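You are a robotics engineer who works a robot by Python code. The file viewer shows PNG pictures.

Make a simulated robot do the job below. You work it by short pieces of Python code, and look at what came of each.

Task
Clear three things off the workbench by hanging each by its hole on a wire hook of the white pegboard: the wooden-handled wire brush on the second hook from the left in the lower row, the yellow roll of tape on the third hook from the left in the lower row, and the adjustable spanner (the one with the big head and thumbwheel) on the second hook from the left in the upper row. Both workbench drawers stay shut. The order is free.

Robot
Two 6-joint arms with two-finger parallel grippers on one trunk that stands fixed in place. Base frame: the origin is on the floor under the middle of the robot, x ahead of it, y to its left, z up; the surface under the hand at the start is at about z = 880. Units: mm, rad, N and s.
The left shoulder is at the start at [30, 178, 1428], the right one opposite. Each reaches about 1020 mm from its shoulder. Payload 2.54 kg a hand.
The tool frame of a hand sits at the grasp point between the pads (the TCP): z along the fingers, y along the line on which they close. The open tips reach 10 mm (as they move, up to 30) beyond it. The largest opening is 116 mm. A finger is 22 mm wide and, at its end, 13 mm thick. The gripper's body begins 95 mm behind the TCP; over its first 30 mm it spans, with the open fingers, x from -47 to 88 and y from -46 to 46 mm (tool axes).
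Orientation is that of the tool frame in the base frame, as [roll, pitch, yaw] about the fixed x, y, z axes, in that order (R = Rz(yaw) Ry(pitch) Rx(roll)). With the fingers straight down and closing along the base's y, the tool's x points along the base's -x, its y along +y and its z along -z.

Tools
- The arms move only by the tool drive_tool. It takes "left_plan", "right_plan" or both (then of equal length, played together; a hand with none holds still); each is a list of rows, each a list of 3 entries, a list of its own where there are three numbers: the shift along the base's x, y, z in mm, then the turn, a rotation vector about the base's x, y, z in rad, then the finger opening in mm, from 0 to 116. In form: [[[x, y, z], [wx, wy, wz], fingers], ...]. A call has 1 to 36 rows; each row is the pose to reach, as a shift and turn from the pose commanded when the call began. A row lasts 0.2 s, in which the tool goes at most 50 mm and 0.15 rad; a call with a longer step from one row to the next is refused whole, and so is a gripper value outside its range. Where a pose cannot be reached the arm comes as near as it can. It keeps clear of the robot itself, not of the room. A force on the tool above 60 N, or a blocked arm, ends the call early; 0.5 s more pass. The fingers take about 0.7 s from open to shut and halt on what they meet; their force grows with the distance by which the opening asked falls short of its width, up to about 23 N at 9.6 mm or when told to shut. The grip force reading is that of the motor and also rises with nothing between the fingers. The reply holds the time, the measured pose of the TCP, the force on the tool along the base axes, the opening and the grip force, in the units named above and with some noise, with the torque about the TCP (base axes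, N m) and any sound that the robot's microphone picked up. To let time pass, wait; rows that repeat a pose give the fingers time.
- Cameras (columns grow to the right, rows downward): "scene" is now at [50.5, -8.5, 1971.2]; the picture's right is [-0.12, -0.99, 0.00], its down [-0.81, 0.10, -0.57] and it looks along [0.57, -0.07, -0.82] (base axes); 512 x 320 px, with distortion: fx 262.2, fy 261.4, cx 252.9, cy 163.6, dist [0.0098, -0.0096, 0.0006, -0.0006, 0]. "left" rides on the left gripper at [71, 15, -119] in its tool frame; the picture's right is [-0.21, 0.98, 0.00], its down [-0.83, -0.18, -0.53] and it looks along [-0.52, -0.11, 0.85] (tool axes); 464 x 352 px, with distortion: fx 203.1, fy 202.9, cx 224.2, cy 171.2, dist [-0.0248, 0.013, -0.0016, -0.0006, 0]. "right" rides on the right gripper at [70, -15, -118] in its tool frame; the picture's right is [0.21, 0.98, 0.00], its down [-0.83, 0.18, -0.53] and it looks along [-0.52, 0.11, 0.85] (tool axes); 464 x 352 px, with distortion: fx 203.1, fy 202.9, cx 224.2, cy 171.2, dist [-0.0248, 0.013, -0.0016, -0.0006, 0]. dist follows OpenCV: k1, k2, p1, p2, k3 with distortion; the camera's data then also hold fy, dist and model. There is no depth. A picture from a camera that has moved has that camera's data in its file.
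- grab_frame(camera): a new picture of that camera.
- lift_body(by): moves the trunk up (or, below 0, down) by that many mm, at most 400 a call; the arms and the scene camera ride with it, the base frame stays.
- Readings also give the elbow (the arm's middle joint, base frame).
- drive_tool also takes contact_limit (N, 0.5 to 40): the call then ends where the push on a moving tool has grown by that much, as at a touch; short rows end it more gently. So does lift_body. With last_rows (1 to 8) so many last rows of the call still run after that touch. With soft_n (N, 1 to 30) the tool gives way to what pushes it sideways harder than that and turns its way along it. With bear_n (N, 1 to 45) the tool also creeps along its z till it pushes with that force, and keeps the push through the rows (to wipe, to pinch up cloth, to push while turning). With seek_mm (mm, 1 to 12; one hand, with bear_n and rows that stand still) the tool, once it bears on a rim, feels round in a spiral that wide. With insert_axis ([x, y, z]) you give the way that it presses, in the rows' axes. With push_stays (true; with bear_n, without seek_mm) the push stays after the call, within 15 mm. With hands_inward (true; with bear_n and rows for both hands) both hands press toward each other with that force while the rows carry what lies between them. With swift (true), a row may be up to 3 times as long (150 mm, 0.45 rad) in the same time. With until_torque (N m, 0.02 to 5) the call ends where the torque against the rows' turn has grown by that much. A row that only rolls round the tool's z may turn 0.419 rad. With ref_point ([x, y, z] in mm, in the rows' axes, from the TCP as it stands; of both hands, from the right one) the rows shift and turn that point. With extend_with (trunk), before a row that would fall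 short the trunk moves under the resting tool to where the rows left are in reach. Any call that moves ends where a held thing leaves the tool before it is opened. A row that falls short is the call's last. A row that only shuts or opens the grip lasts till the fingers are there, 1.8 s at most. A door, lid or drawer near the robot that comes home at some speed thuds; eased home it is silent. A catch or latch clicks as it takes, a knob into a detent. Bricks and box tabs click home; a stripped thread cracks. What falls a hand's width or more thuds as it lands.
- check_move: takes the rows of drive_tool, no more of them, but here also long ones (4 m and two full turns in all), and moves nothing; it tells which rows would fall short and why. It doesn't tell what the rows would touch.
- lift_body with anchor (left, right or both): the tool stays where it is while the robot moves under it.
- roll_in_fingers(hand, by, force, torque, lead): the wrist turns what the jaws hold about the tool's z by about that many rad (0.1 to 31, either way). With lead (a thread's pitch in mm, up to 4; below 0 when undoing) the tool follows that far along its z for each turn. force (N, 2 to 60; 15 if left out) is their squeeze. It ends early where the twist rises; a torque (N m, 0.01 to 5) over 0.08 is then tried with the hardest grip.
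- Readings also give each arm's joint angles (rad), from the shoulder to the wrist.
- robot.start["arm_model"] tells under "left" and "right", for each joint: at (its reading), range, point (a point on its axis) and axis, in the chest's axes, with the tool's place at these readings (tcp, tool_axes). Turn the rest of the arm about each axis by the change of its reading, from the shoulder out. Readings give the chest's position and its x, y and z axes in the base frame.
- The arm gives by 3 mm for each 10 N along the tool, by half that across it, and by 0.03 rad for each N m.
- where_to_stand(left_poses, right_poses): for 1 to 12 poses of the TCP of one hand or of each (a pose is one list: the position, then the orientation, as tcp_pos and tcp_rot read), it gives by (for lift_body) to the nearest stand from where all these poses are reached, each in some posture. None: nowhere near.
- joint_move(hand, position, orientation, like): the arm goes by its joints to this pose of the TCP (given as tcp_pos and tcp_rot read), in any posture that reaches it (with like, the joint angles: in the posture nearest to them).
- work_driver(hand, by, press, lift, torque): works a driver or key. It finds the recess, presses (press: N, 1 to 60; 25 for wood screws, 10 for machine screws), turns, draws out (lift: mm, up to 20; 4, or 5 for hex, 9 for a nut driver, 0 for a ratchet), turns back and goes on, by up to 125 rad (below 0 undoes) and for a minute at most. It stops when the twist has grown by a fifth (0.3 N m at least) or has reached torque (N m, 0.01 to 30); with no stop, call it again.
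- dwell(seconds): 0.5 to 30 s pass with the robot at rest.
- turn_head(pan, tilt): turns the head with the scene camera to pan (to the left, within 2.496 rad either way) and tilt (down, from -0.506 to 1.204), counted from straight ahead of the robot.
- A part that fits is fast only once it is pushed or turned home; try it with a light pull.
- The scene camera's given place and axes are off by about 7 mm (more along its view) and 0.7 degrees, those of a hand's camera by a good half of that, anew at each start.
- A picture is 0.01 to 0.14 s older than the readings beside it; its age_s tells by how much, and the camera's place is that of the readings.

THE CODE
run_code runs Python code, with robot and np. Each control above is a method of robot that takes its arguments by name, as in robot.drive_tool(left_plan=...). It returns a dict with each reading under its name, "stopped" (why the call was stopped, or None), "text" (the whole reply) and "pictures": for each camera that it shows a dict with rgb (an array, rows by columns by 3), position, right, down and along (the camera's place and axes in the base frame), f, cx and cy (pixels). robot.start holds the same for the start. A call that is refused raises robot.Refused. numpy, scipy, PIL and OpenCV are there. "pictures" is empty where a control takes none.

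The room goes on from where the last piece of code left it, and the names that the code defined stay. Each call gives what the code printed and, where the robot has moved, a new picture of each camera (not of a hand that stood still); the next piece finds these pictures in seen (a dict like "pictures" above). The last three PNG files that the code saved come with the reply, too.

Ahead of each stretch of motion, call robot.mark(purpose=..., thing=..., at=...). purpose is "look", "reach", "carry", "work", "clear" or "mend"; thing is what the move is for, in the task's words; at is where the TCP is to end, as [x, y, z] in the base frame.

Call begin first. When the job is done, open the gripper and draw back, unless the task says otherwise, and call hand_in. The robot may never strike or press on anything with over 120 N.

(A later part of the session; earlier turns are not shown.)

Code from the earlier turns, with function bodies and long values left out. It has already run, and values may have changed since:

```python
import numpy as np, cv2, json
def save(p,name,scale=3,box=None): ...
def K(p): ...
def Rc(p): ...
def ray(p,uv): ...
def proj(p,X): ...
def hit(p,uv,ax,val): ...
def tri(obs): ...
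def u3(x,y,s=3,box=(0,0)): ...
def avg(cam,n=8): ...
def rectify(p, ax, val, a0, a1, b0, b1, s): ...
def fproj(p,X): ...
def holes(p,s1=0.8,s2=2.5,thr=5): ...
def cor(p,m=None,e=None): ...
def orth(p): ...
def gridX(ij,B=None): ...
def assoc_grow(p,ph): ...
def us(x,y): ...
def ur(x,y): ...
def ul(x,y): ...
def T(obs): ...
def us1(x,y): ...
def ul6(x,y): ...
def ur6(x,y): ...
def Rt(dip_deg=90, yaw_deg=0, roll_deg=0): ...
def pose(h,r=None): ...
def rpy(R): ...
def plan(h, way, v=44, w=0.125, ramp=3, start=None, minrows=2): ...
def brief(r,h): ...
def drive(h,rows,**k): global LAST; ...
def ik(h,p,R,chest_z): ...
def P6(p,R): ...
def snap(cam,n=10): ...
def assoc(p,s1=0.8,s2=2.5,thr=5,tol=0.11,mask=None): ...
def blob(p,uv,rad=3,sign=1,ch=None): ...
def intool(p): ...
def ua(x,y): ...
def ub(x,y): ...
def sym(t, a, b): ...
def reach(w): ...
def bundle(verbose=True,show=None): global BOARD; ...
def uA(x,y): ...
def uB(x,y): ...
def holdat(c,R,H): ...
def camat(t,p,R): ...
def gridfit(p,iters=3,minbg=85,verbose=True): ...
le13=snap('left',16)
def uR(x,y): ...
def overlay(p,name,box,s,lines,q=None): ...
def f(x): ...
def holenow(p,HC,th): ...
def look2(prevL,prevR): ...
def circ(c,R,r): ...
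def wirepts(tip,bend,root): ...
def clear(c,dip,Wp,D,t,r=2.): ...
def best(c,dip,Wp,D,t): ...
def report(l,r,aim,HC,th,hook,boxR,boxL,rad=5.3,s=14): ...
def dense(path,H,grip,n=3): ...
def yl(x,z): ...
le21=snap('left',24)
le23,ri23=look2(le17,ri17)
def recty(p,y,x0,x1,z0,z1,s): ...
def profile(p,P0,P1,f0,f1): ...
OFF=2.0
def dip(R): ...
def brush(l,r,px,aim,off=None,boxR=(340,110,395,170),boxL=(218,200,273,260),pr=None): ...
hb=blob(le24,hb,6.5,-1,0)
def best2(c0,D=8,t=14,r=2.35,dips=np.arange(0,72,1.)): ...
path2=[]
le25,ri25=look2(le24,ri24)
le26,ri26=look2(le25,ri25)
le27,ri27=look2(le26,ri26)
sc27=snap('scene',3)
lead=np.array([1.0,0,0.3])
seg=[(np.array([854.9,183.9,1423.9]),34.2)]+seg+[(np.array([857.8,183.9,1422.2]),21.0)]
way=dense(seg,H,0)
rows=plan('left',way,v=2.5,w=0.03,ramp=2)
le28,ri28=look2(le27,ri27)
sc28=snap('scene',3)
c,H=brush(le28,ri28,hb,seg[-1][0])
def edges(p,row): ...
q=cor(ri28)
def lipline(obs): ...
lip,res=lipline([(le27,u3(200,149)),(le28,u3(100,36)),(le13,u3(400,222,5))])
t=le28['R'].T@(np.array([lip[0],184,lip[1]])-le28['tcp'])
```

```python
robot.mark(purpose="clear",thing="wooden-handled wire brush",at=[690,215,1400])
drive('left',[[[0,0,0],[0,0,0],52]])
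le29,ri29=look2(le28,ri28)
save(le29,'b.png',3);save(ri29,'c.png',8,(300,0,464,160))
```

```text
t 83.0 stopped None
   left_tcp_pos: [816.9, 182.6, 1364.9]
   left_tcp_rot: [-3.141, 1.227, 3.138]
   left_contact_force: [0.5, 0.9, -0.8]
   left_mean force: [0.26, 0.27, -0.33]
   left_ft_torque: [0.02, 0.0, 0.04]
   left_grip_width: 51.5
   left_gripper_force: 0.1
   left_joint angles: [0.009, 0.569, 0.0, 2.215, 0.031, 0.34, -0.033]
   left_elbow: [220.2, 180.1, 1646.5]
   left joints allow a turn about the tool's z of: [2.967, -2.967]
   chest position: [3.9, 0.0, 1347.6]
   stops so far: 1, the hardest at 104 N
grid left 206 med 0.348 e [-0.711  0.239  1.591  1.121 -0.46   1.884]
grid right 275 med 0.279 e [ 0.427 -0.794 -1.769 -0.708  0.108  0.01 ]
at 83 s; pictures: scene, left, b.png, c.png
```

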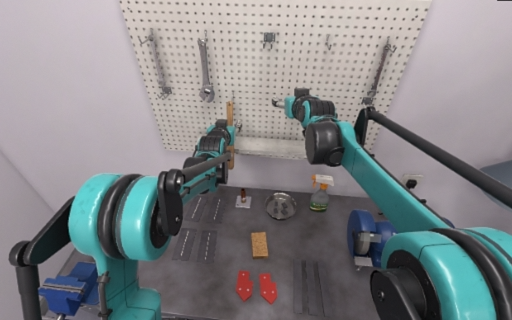

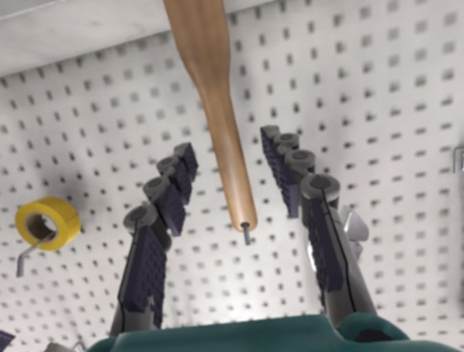

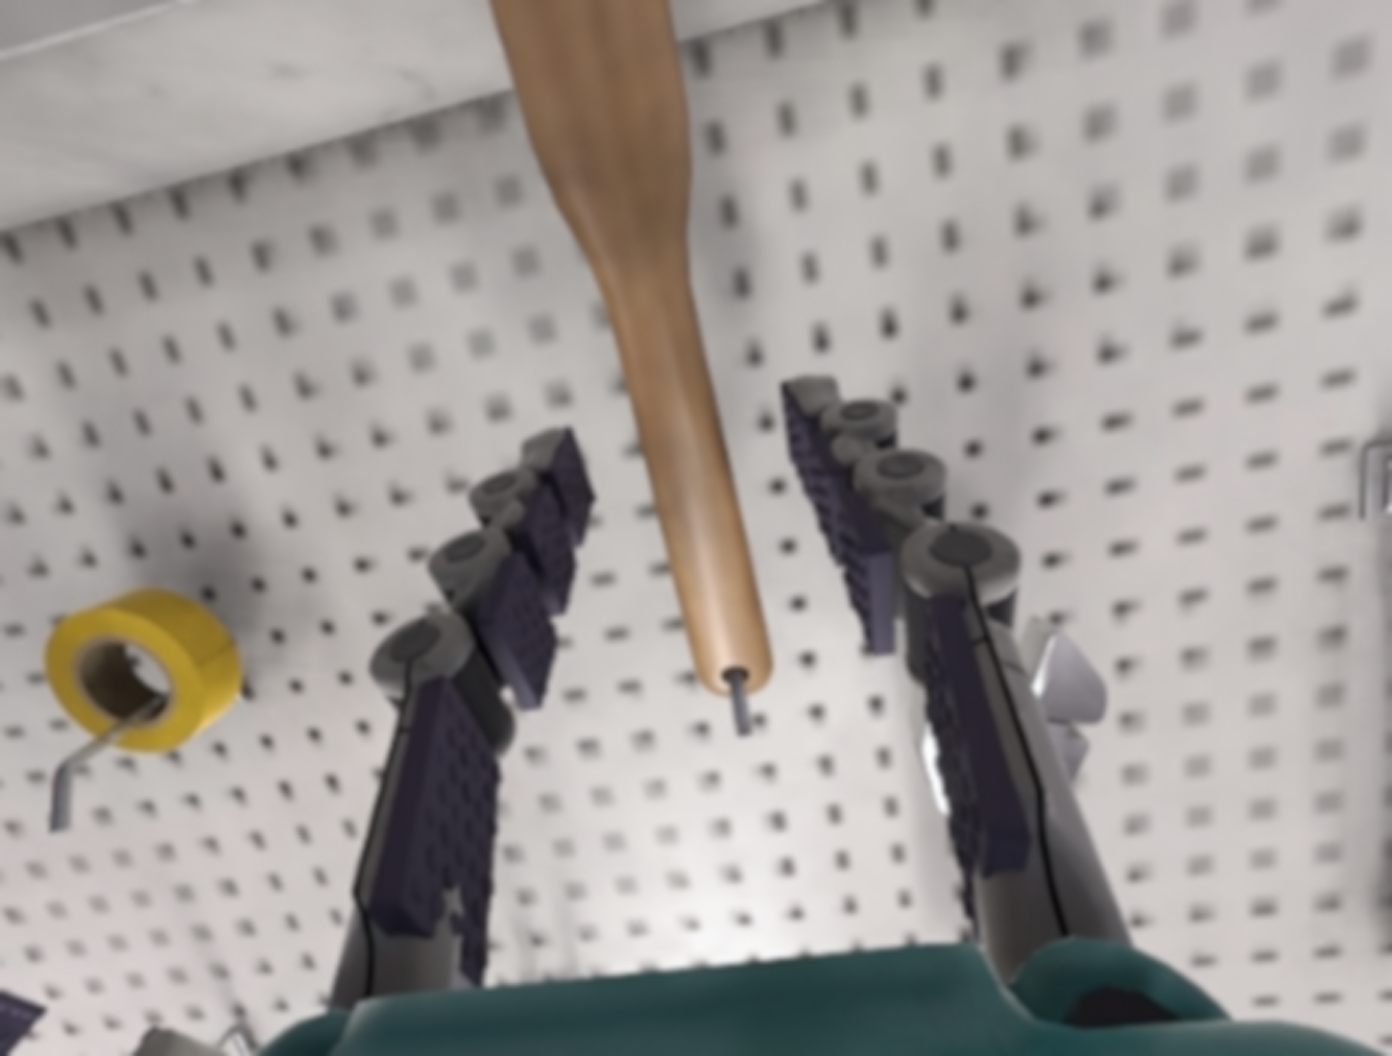

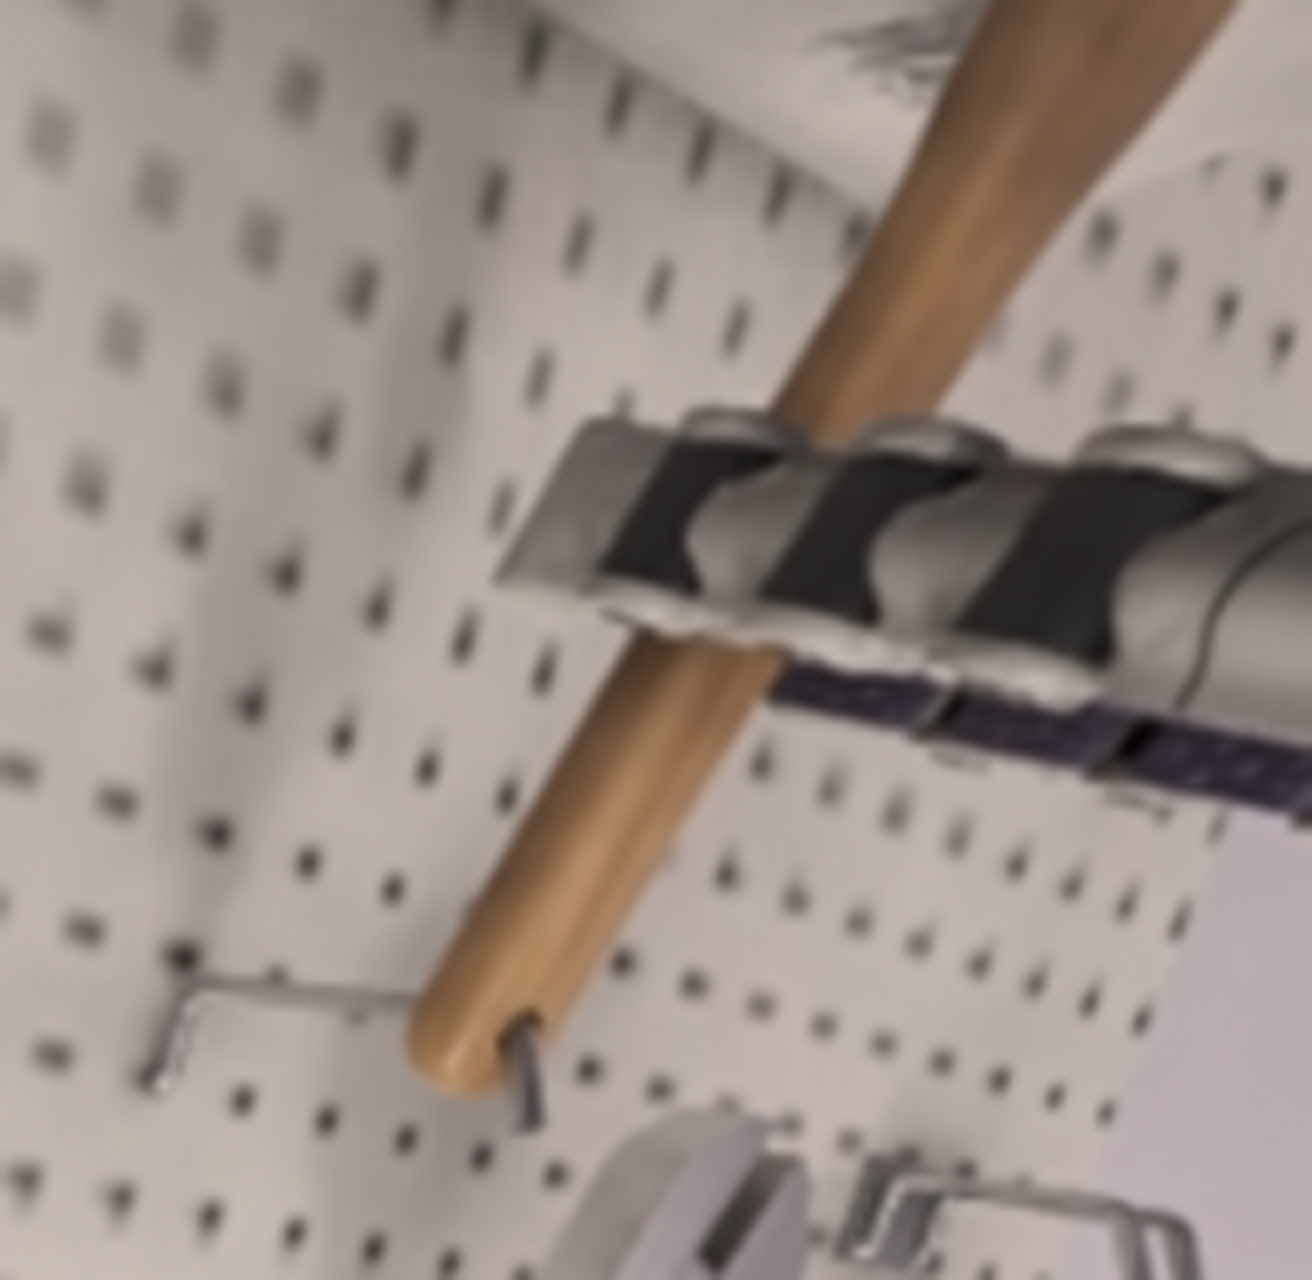

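```python
robot.mark(purpose="clear",thing="wooden-handled wire brush",at=[665,205,1400])
p0,R0=pose('left')
L=plan('left',[(p0-R0[:,2]*50,R0,56),([665,205,1400],Rt(28),76)],v=32,ramp=2)
pr,Rr=pose('right')
Rw=plan('right',[(pr+[-105,-22,0],Rt(30,14),76)],v=32,ramp=2,minrows=len(L))
print(len(L),len(Rw),robot.check_move(left_plan=L,right_plan=Rw)['text'])
LAST=robot.drive_tool(left_plan=L,right_plan=Rw);print(LAST['text'])
le30=snap('left');ri30=snap('right');sc30=snap('scene',3)
save(le30['rgb'][::-1,::-1],'a.png',3);save(ri30['rgb'][::-1,::-1],'b.png',3);save(sc30,'c.png',3)
```

```text
7 7 every row is in reach
time_s: 85.5
left_tcp_pos: [665.3, 206.2, 1400.3]
left_tcp_rot: [-3.13, 1.082, -3.129]
left_contact_force: [-0.3, -0.3, 0.2]
left_ft_torque: [0.01, -0.02, -0.02]
left_grip_width: 76.5
left_gripper_force: 0.1
left_joint angles: [0.066, 0.129, 0.0, 2.164, 0.122, 0.492, -0.133]
left_elbow: [74.2, 181.7, 1699.0]
right_tcp_pos: [685.4, -40.8, 1490.4]
right_tcp_rot: [3.137, 1.048, -2.903]
right_contact_force: [0.5, 0.1, -0.5]
right_ft_torque: [0.02, 0.02, 0.01]
right_grip_width: 75.5
right_gripper_force: 0.0
right_joint angles: [-0.187, 0.106, 0.0, 1.833, 0.101, 0.524, -0.113]
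right_elbow: [68.3, -169.8, 1700.4]
left joints allow a turn about the tool's z of: [2.793, -3.142]
right joints allow a turn about the tool's z of: [3.142, -2.793]
trunk travel left (down, up): [-397.0, 143.0]
chest position: [2.8, 1.0, 1349.0]
chest axes: [[1.0, 0.0, -0.0025], [0.0, 1.0, -0.0003], [0.0025, 0.0003, 1.0]]
head pan, tilt: [0.12, 0.761]
stops so far: 1, the hardest at 104 N
at 86 s; pictures: scene, right, left, a.png, b.png, c.png
```

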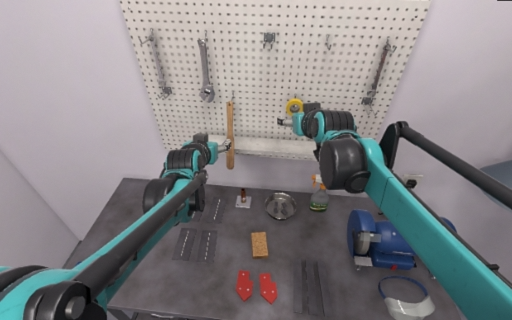

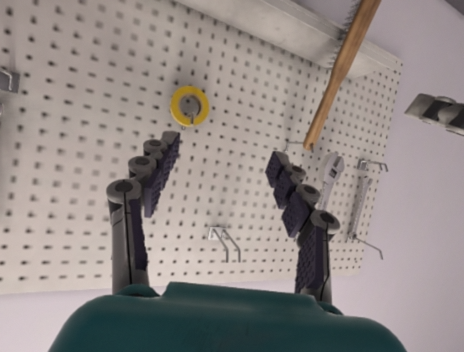

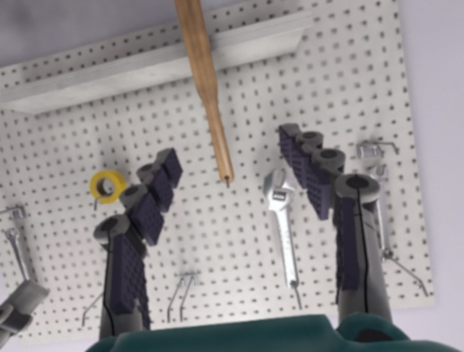

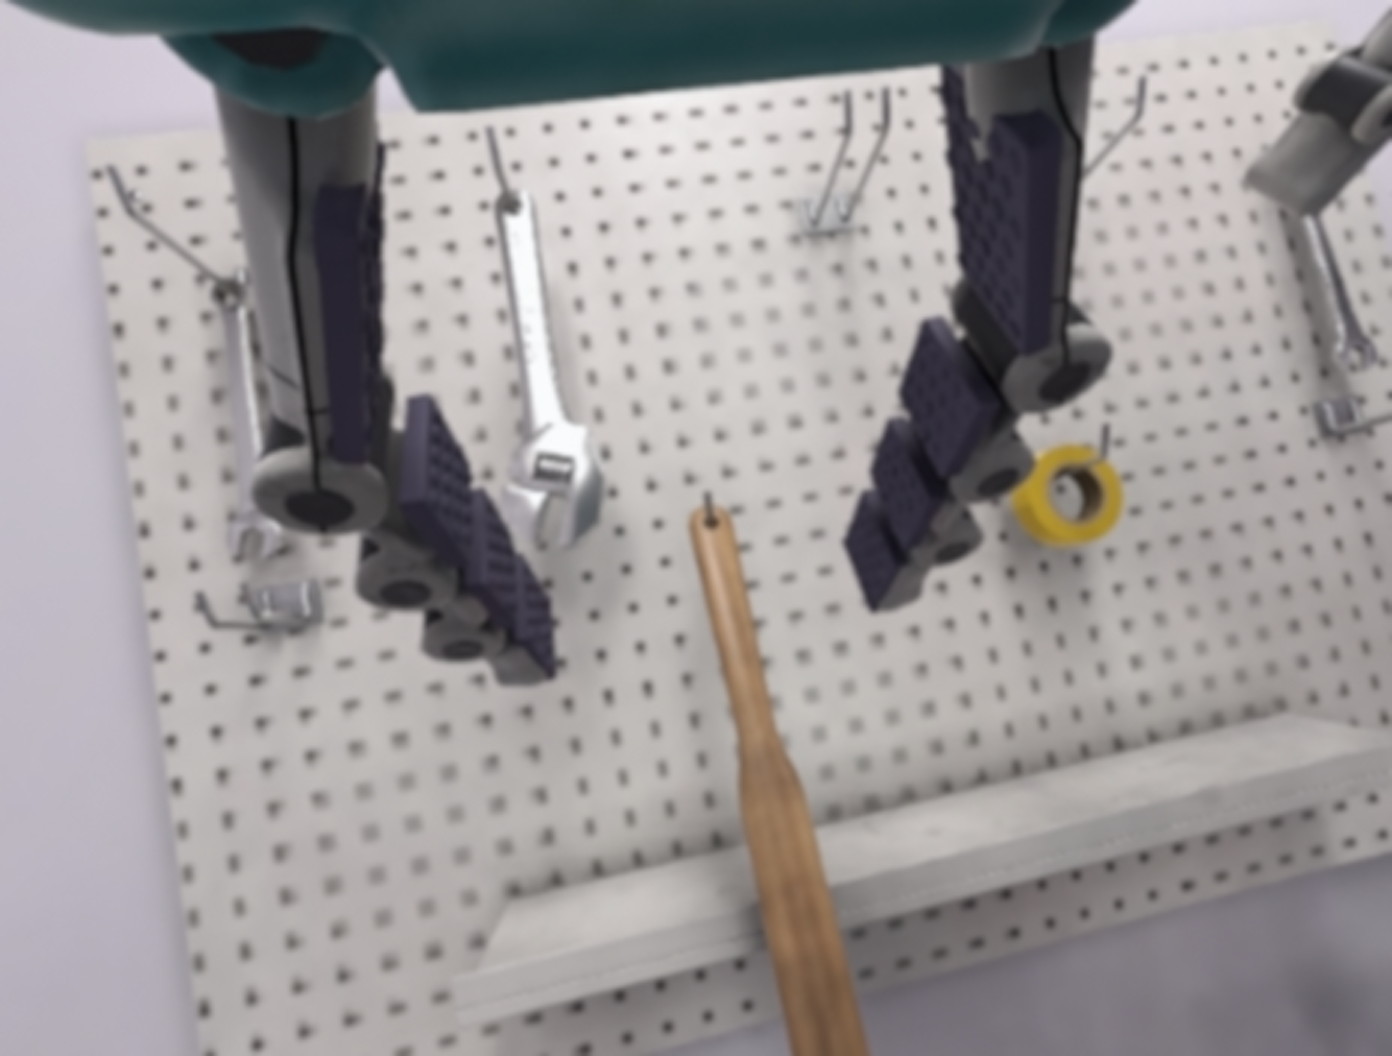

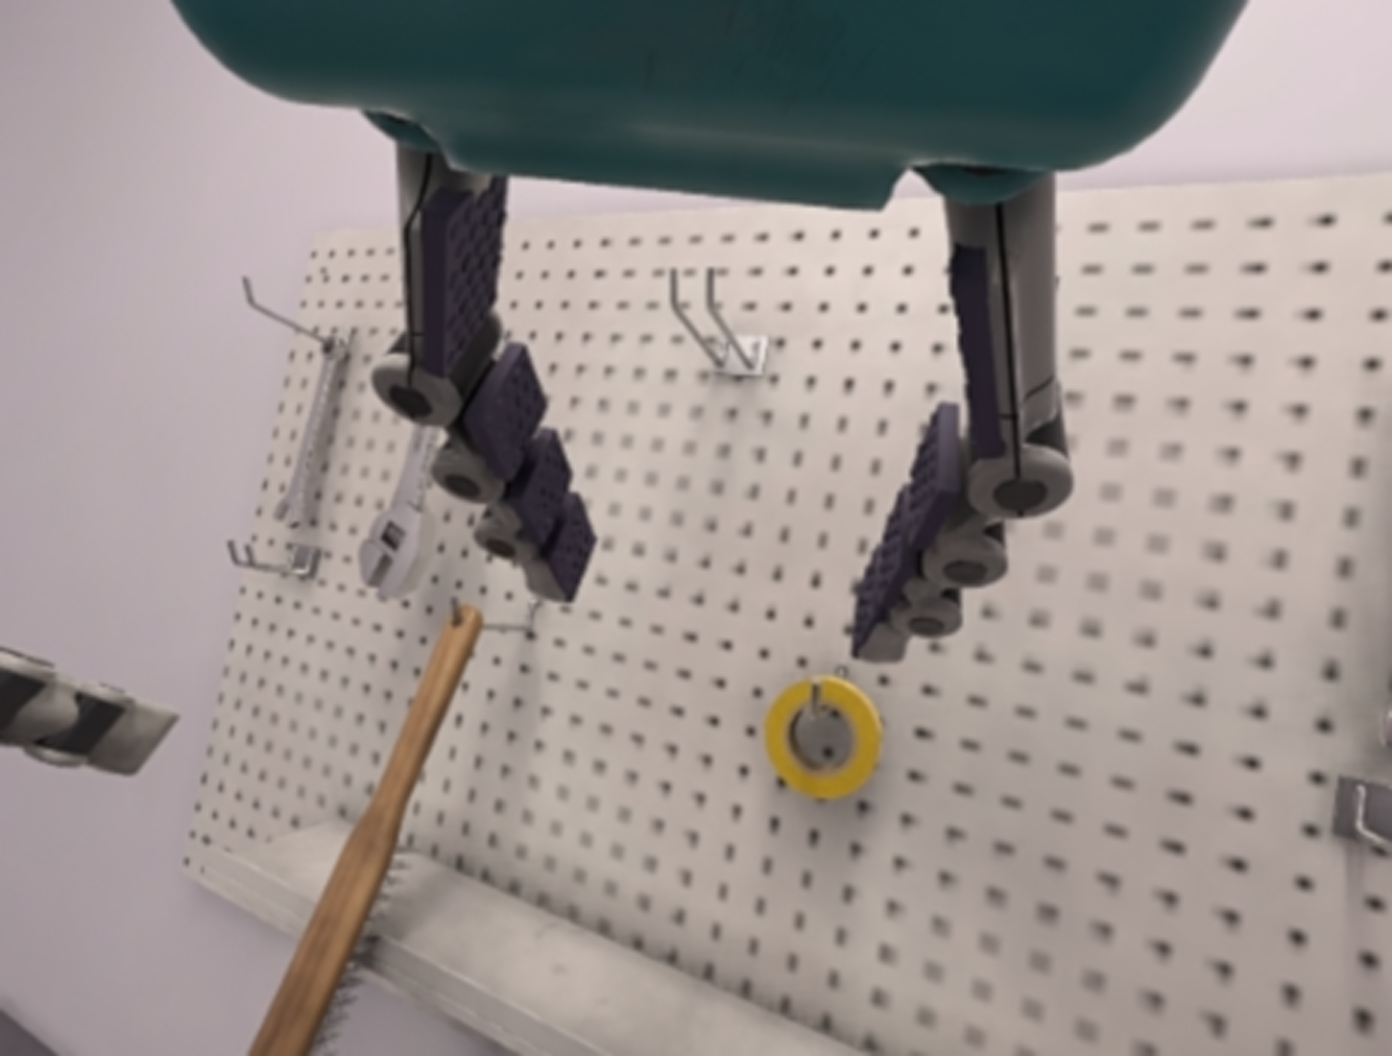

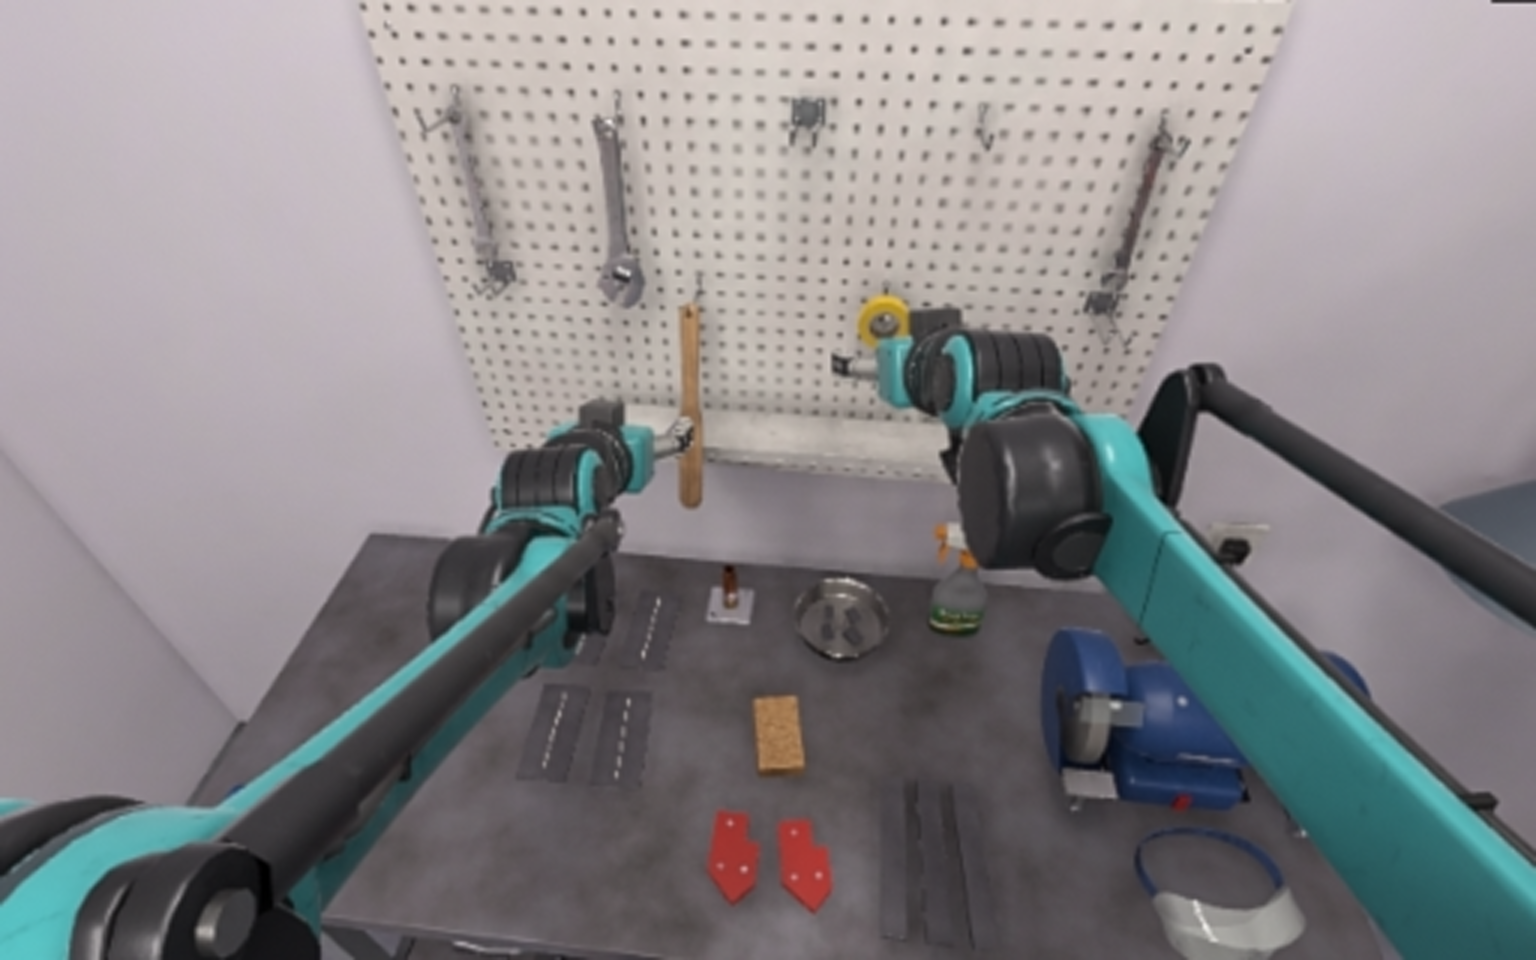

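Request:
hand_in()

```text
Handed in.
```

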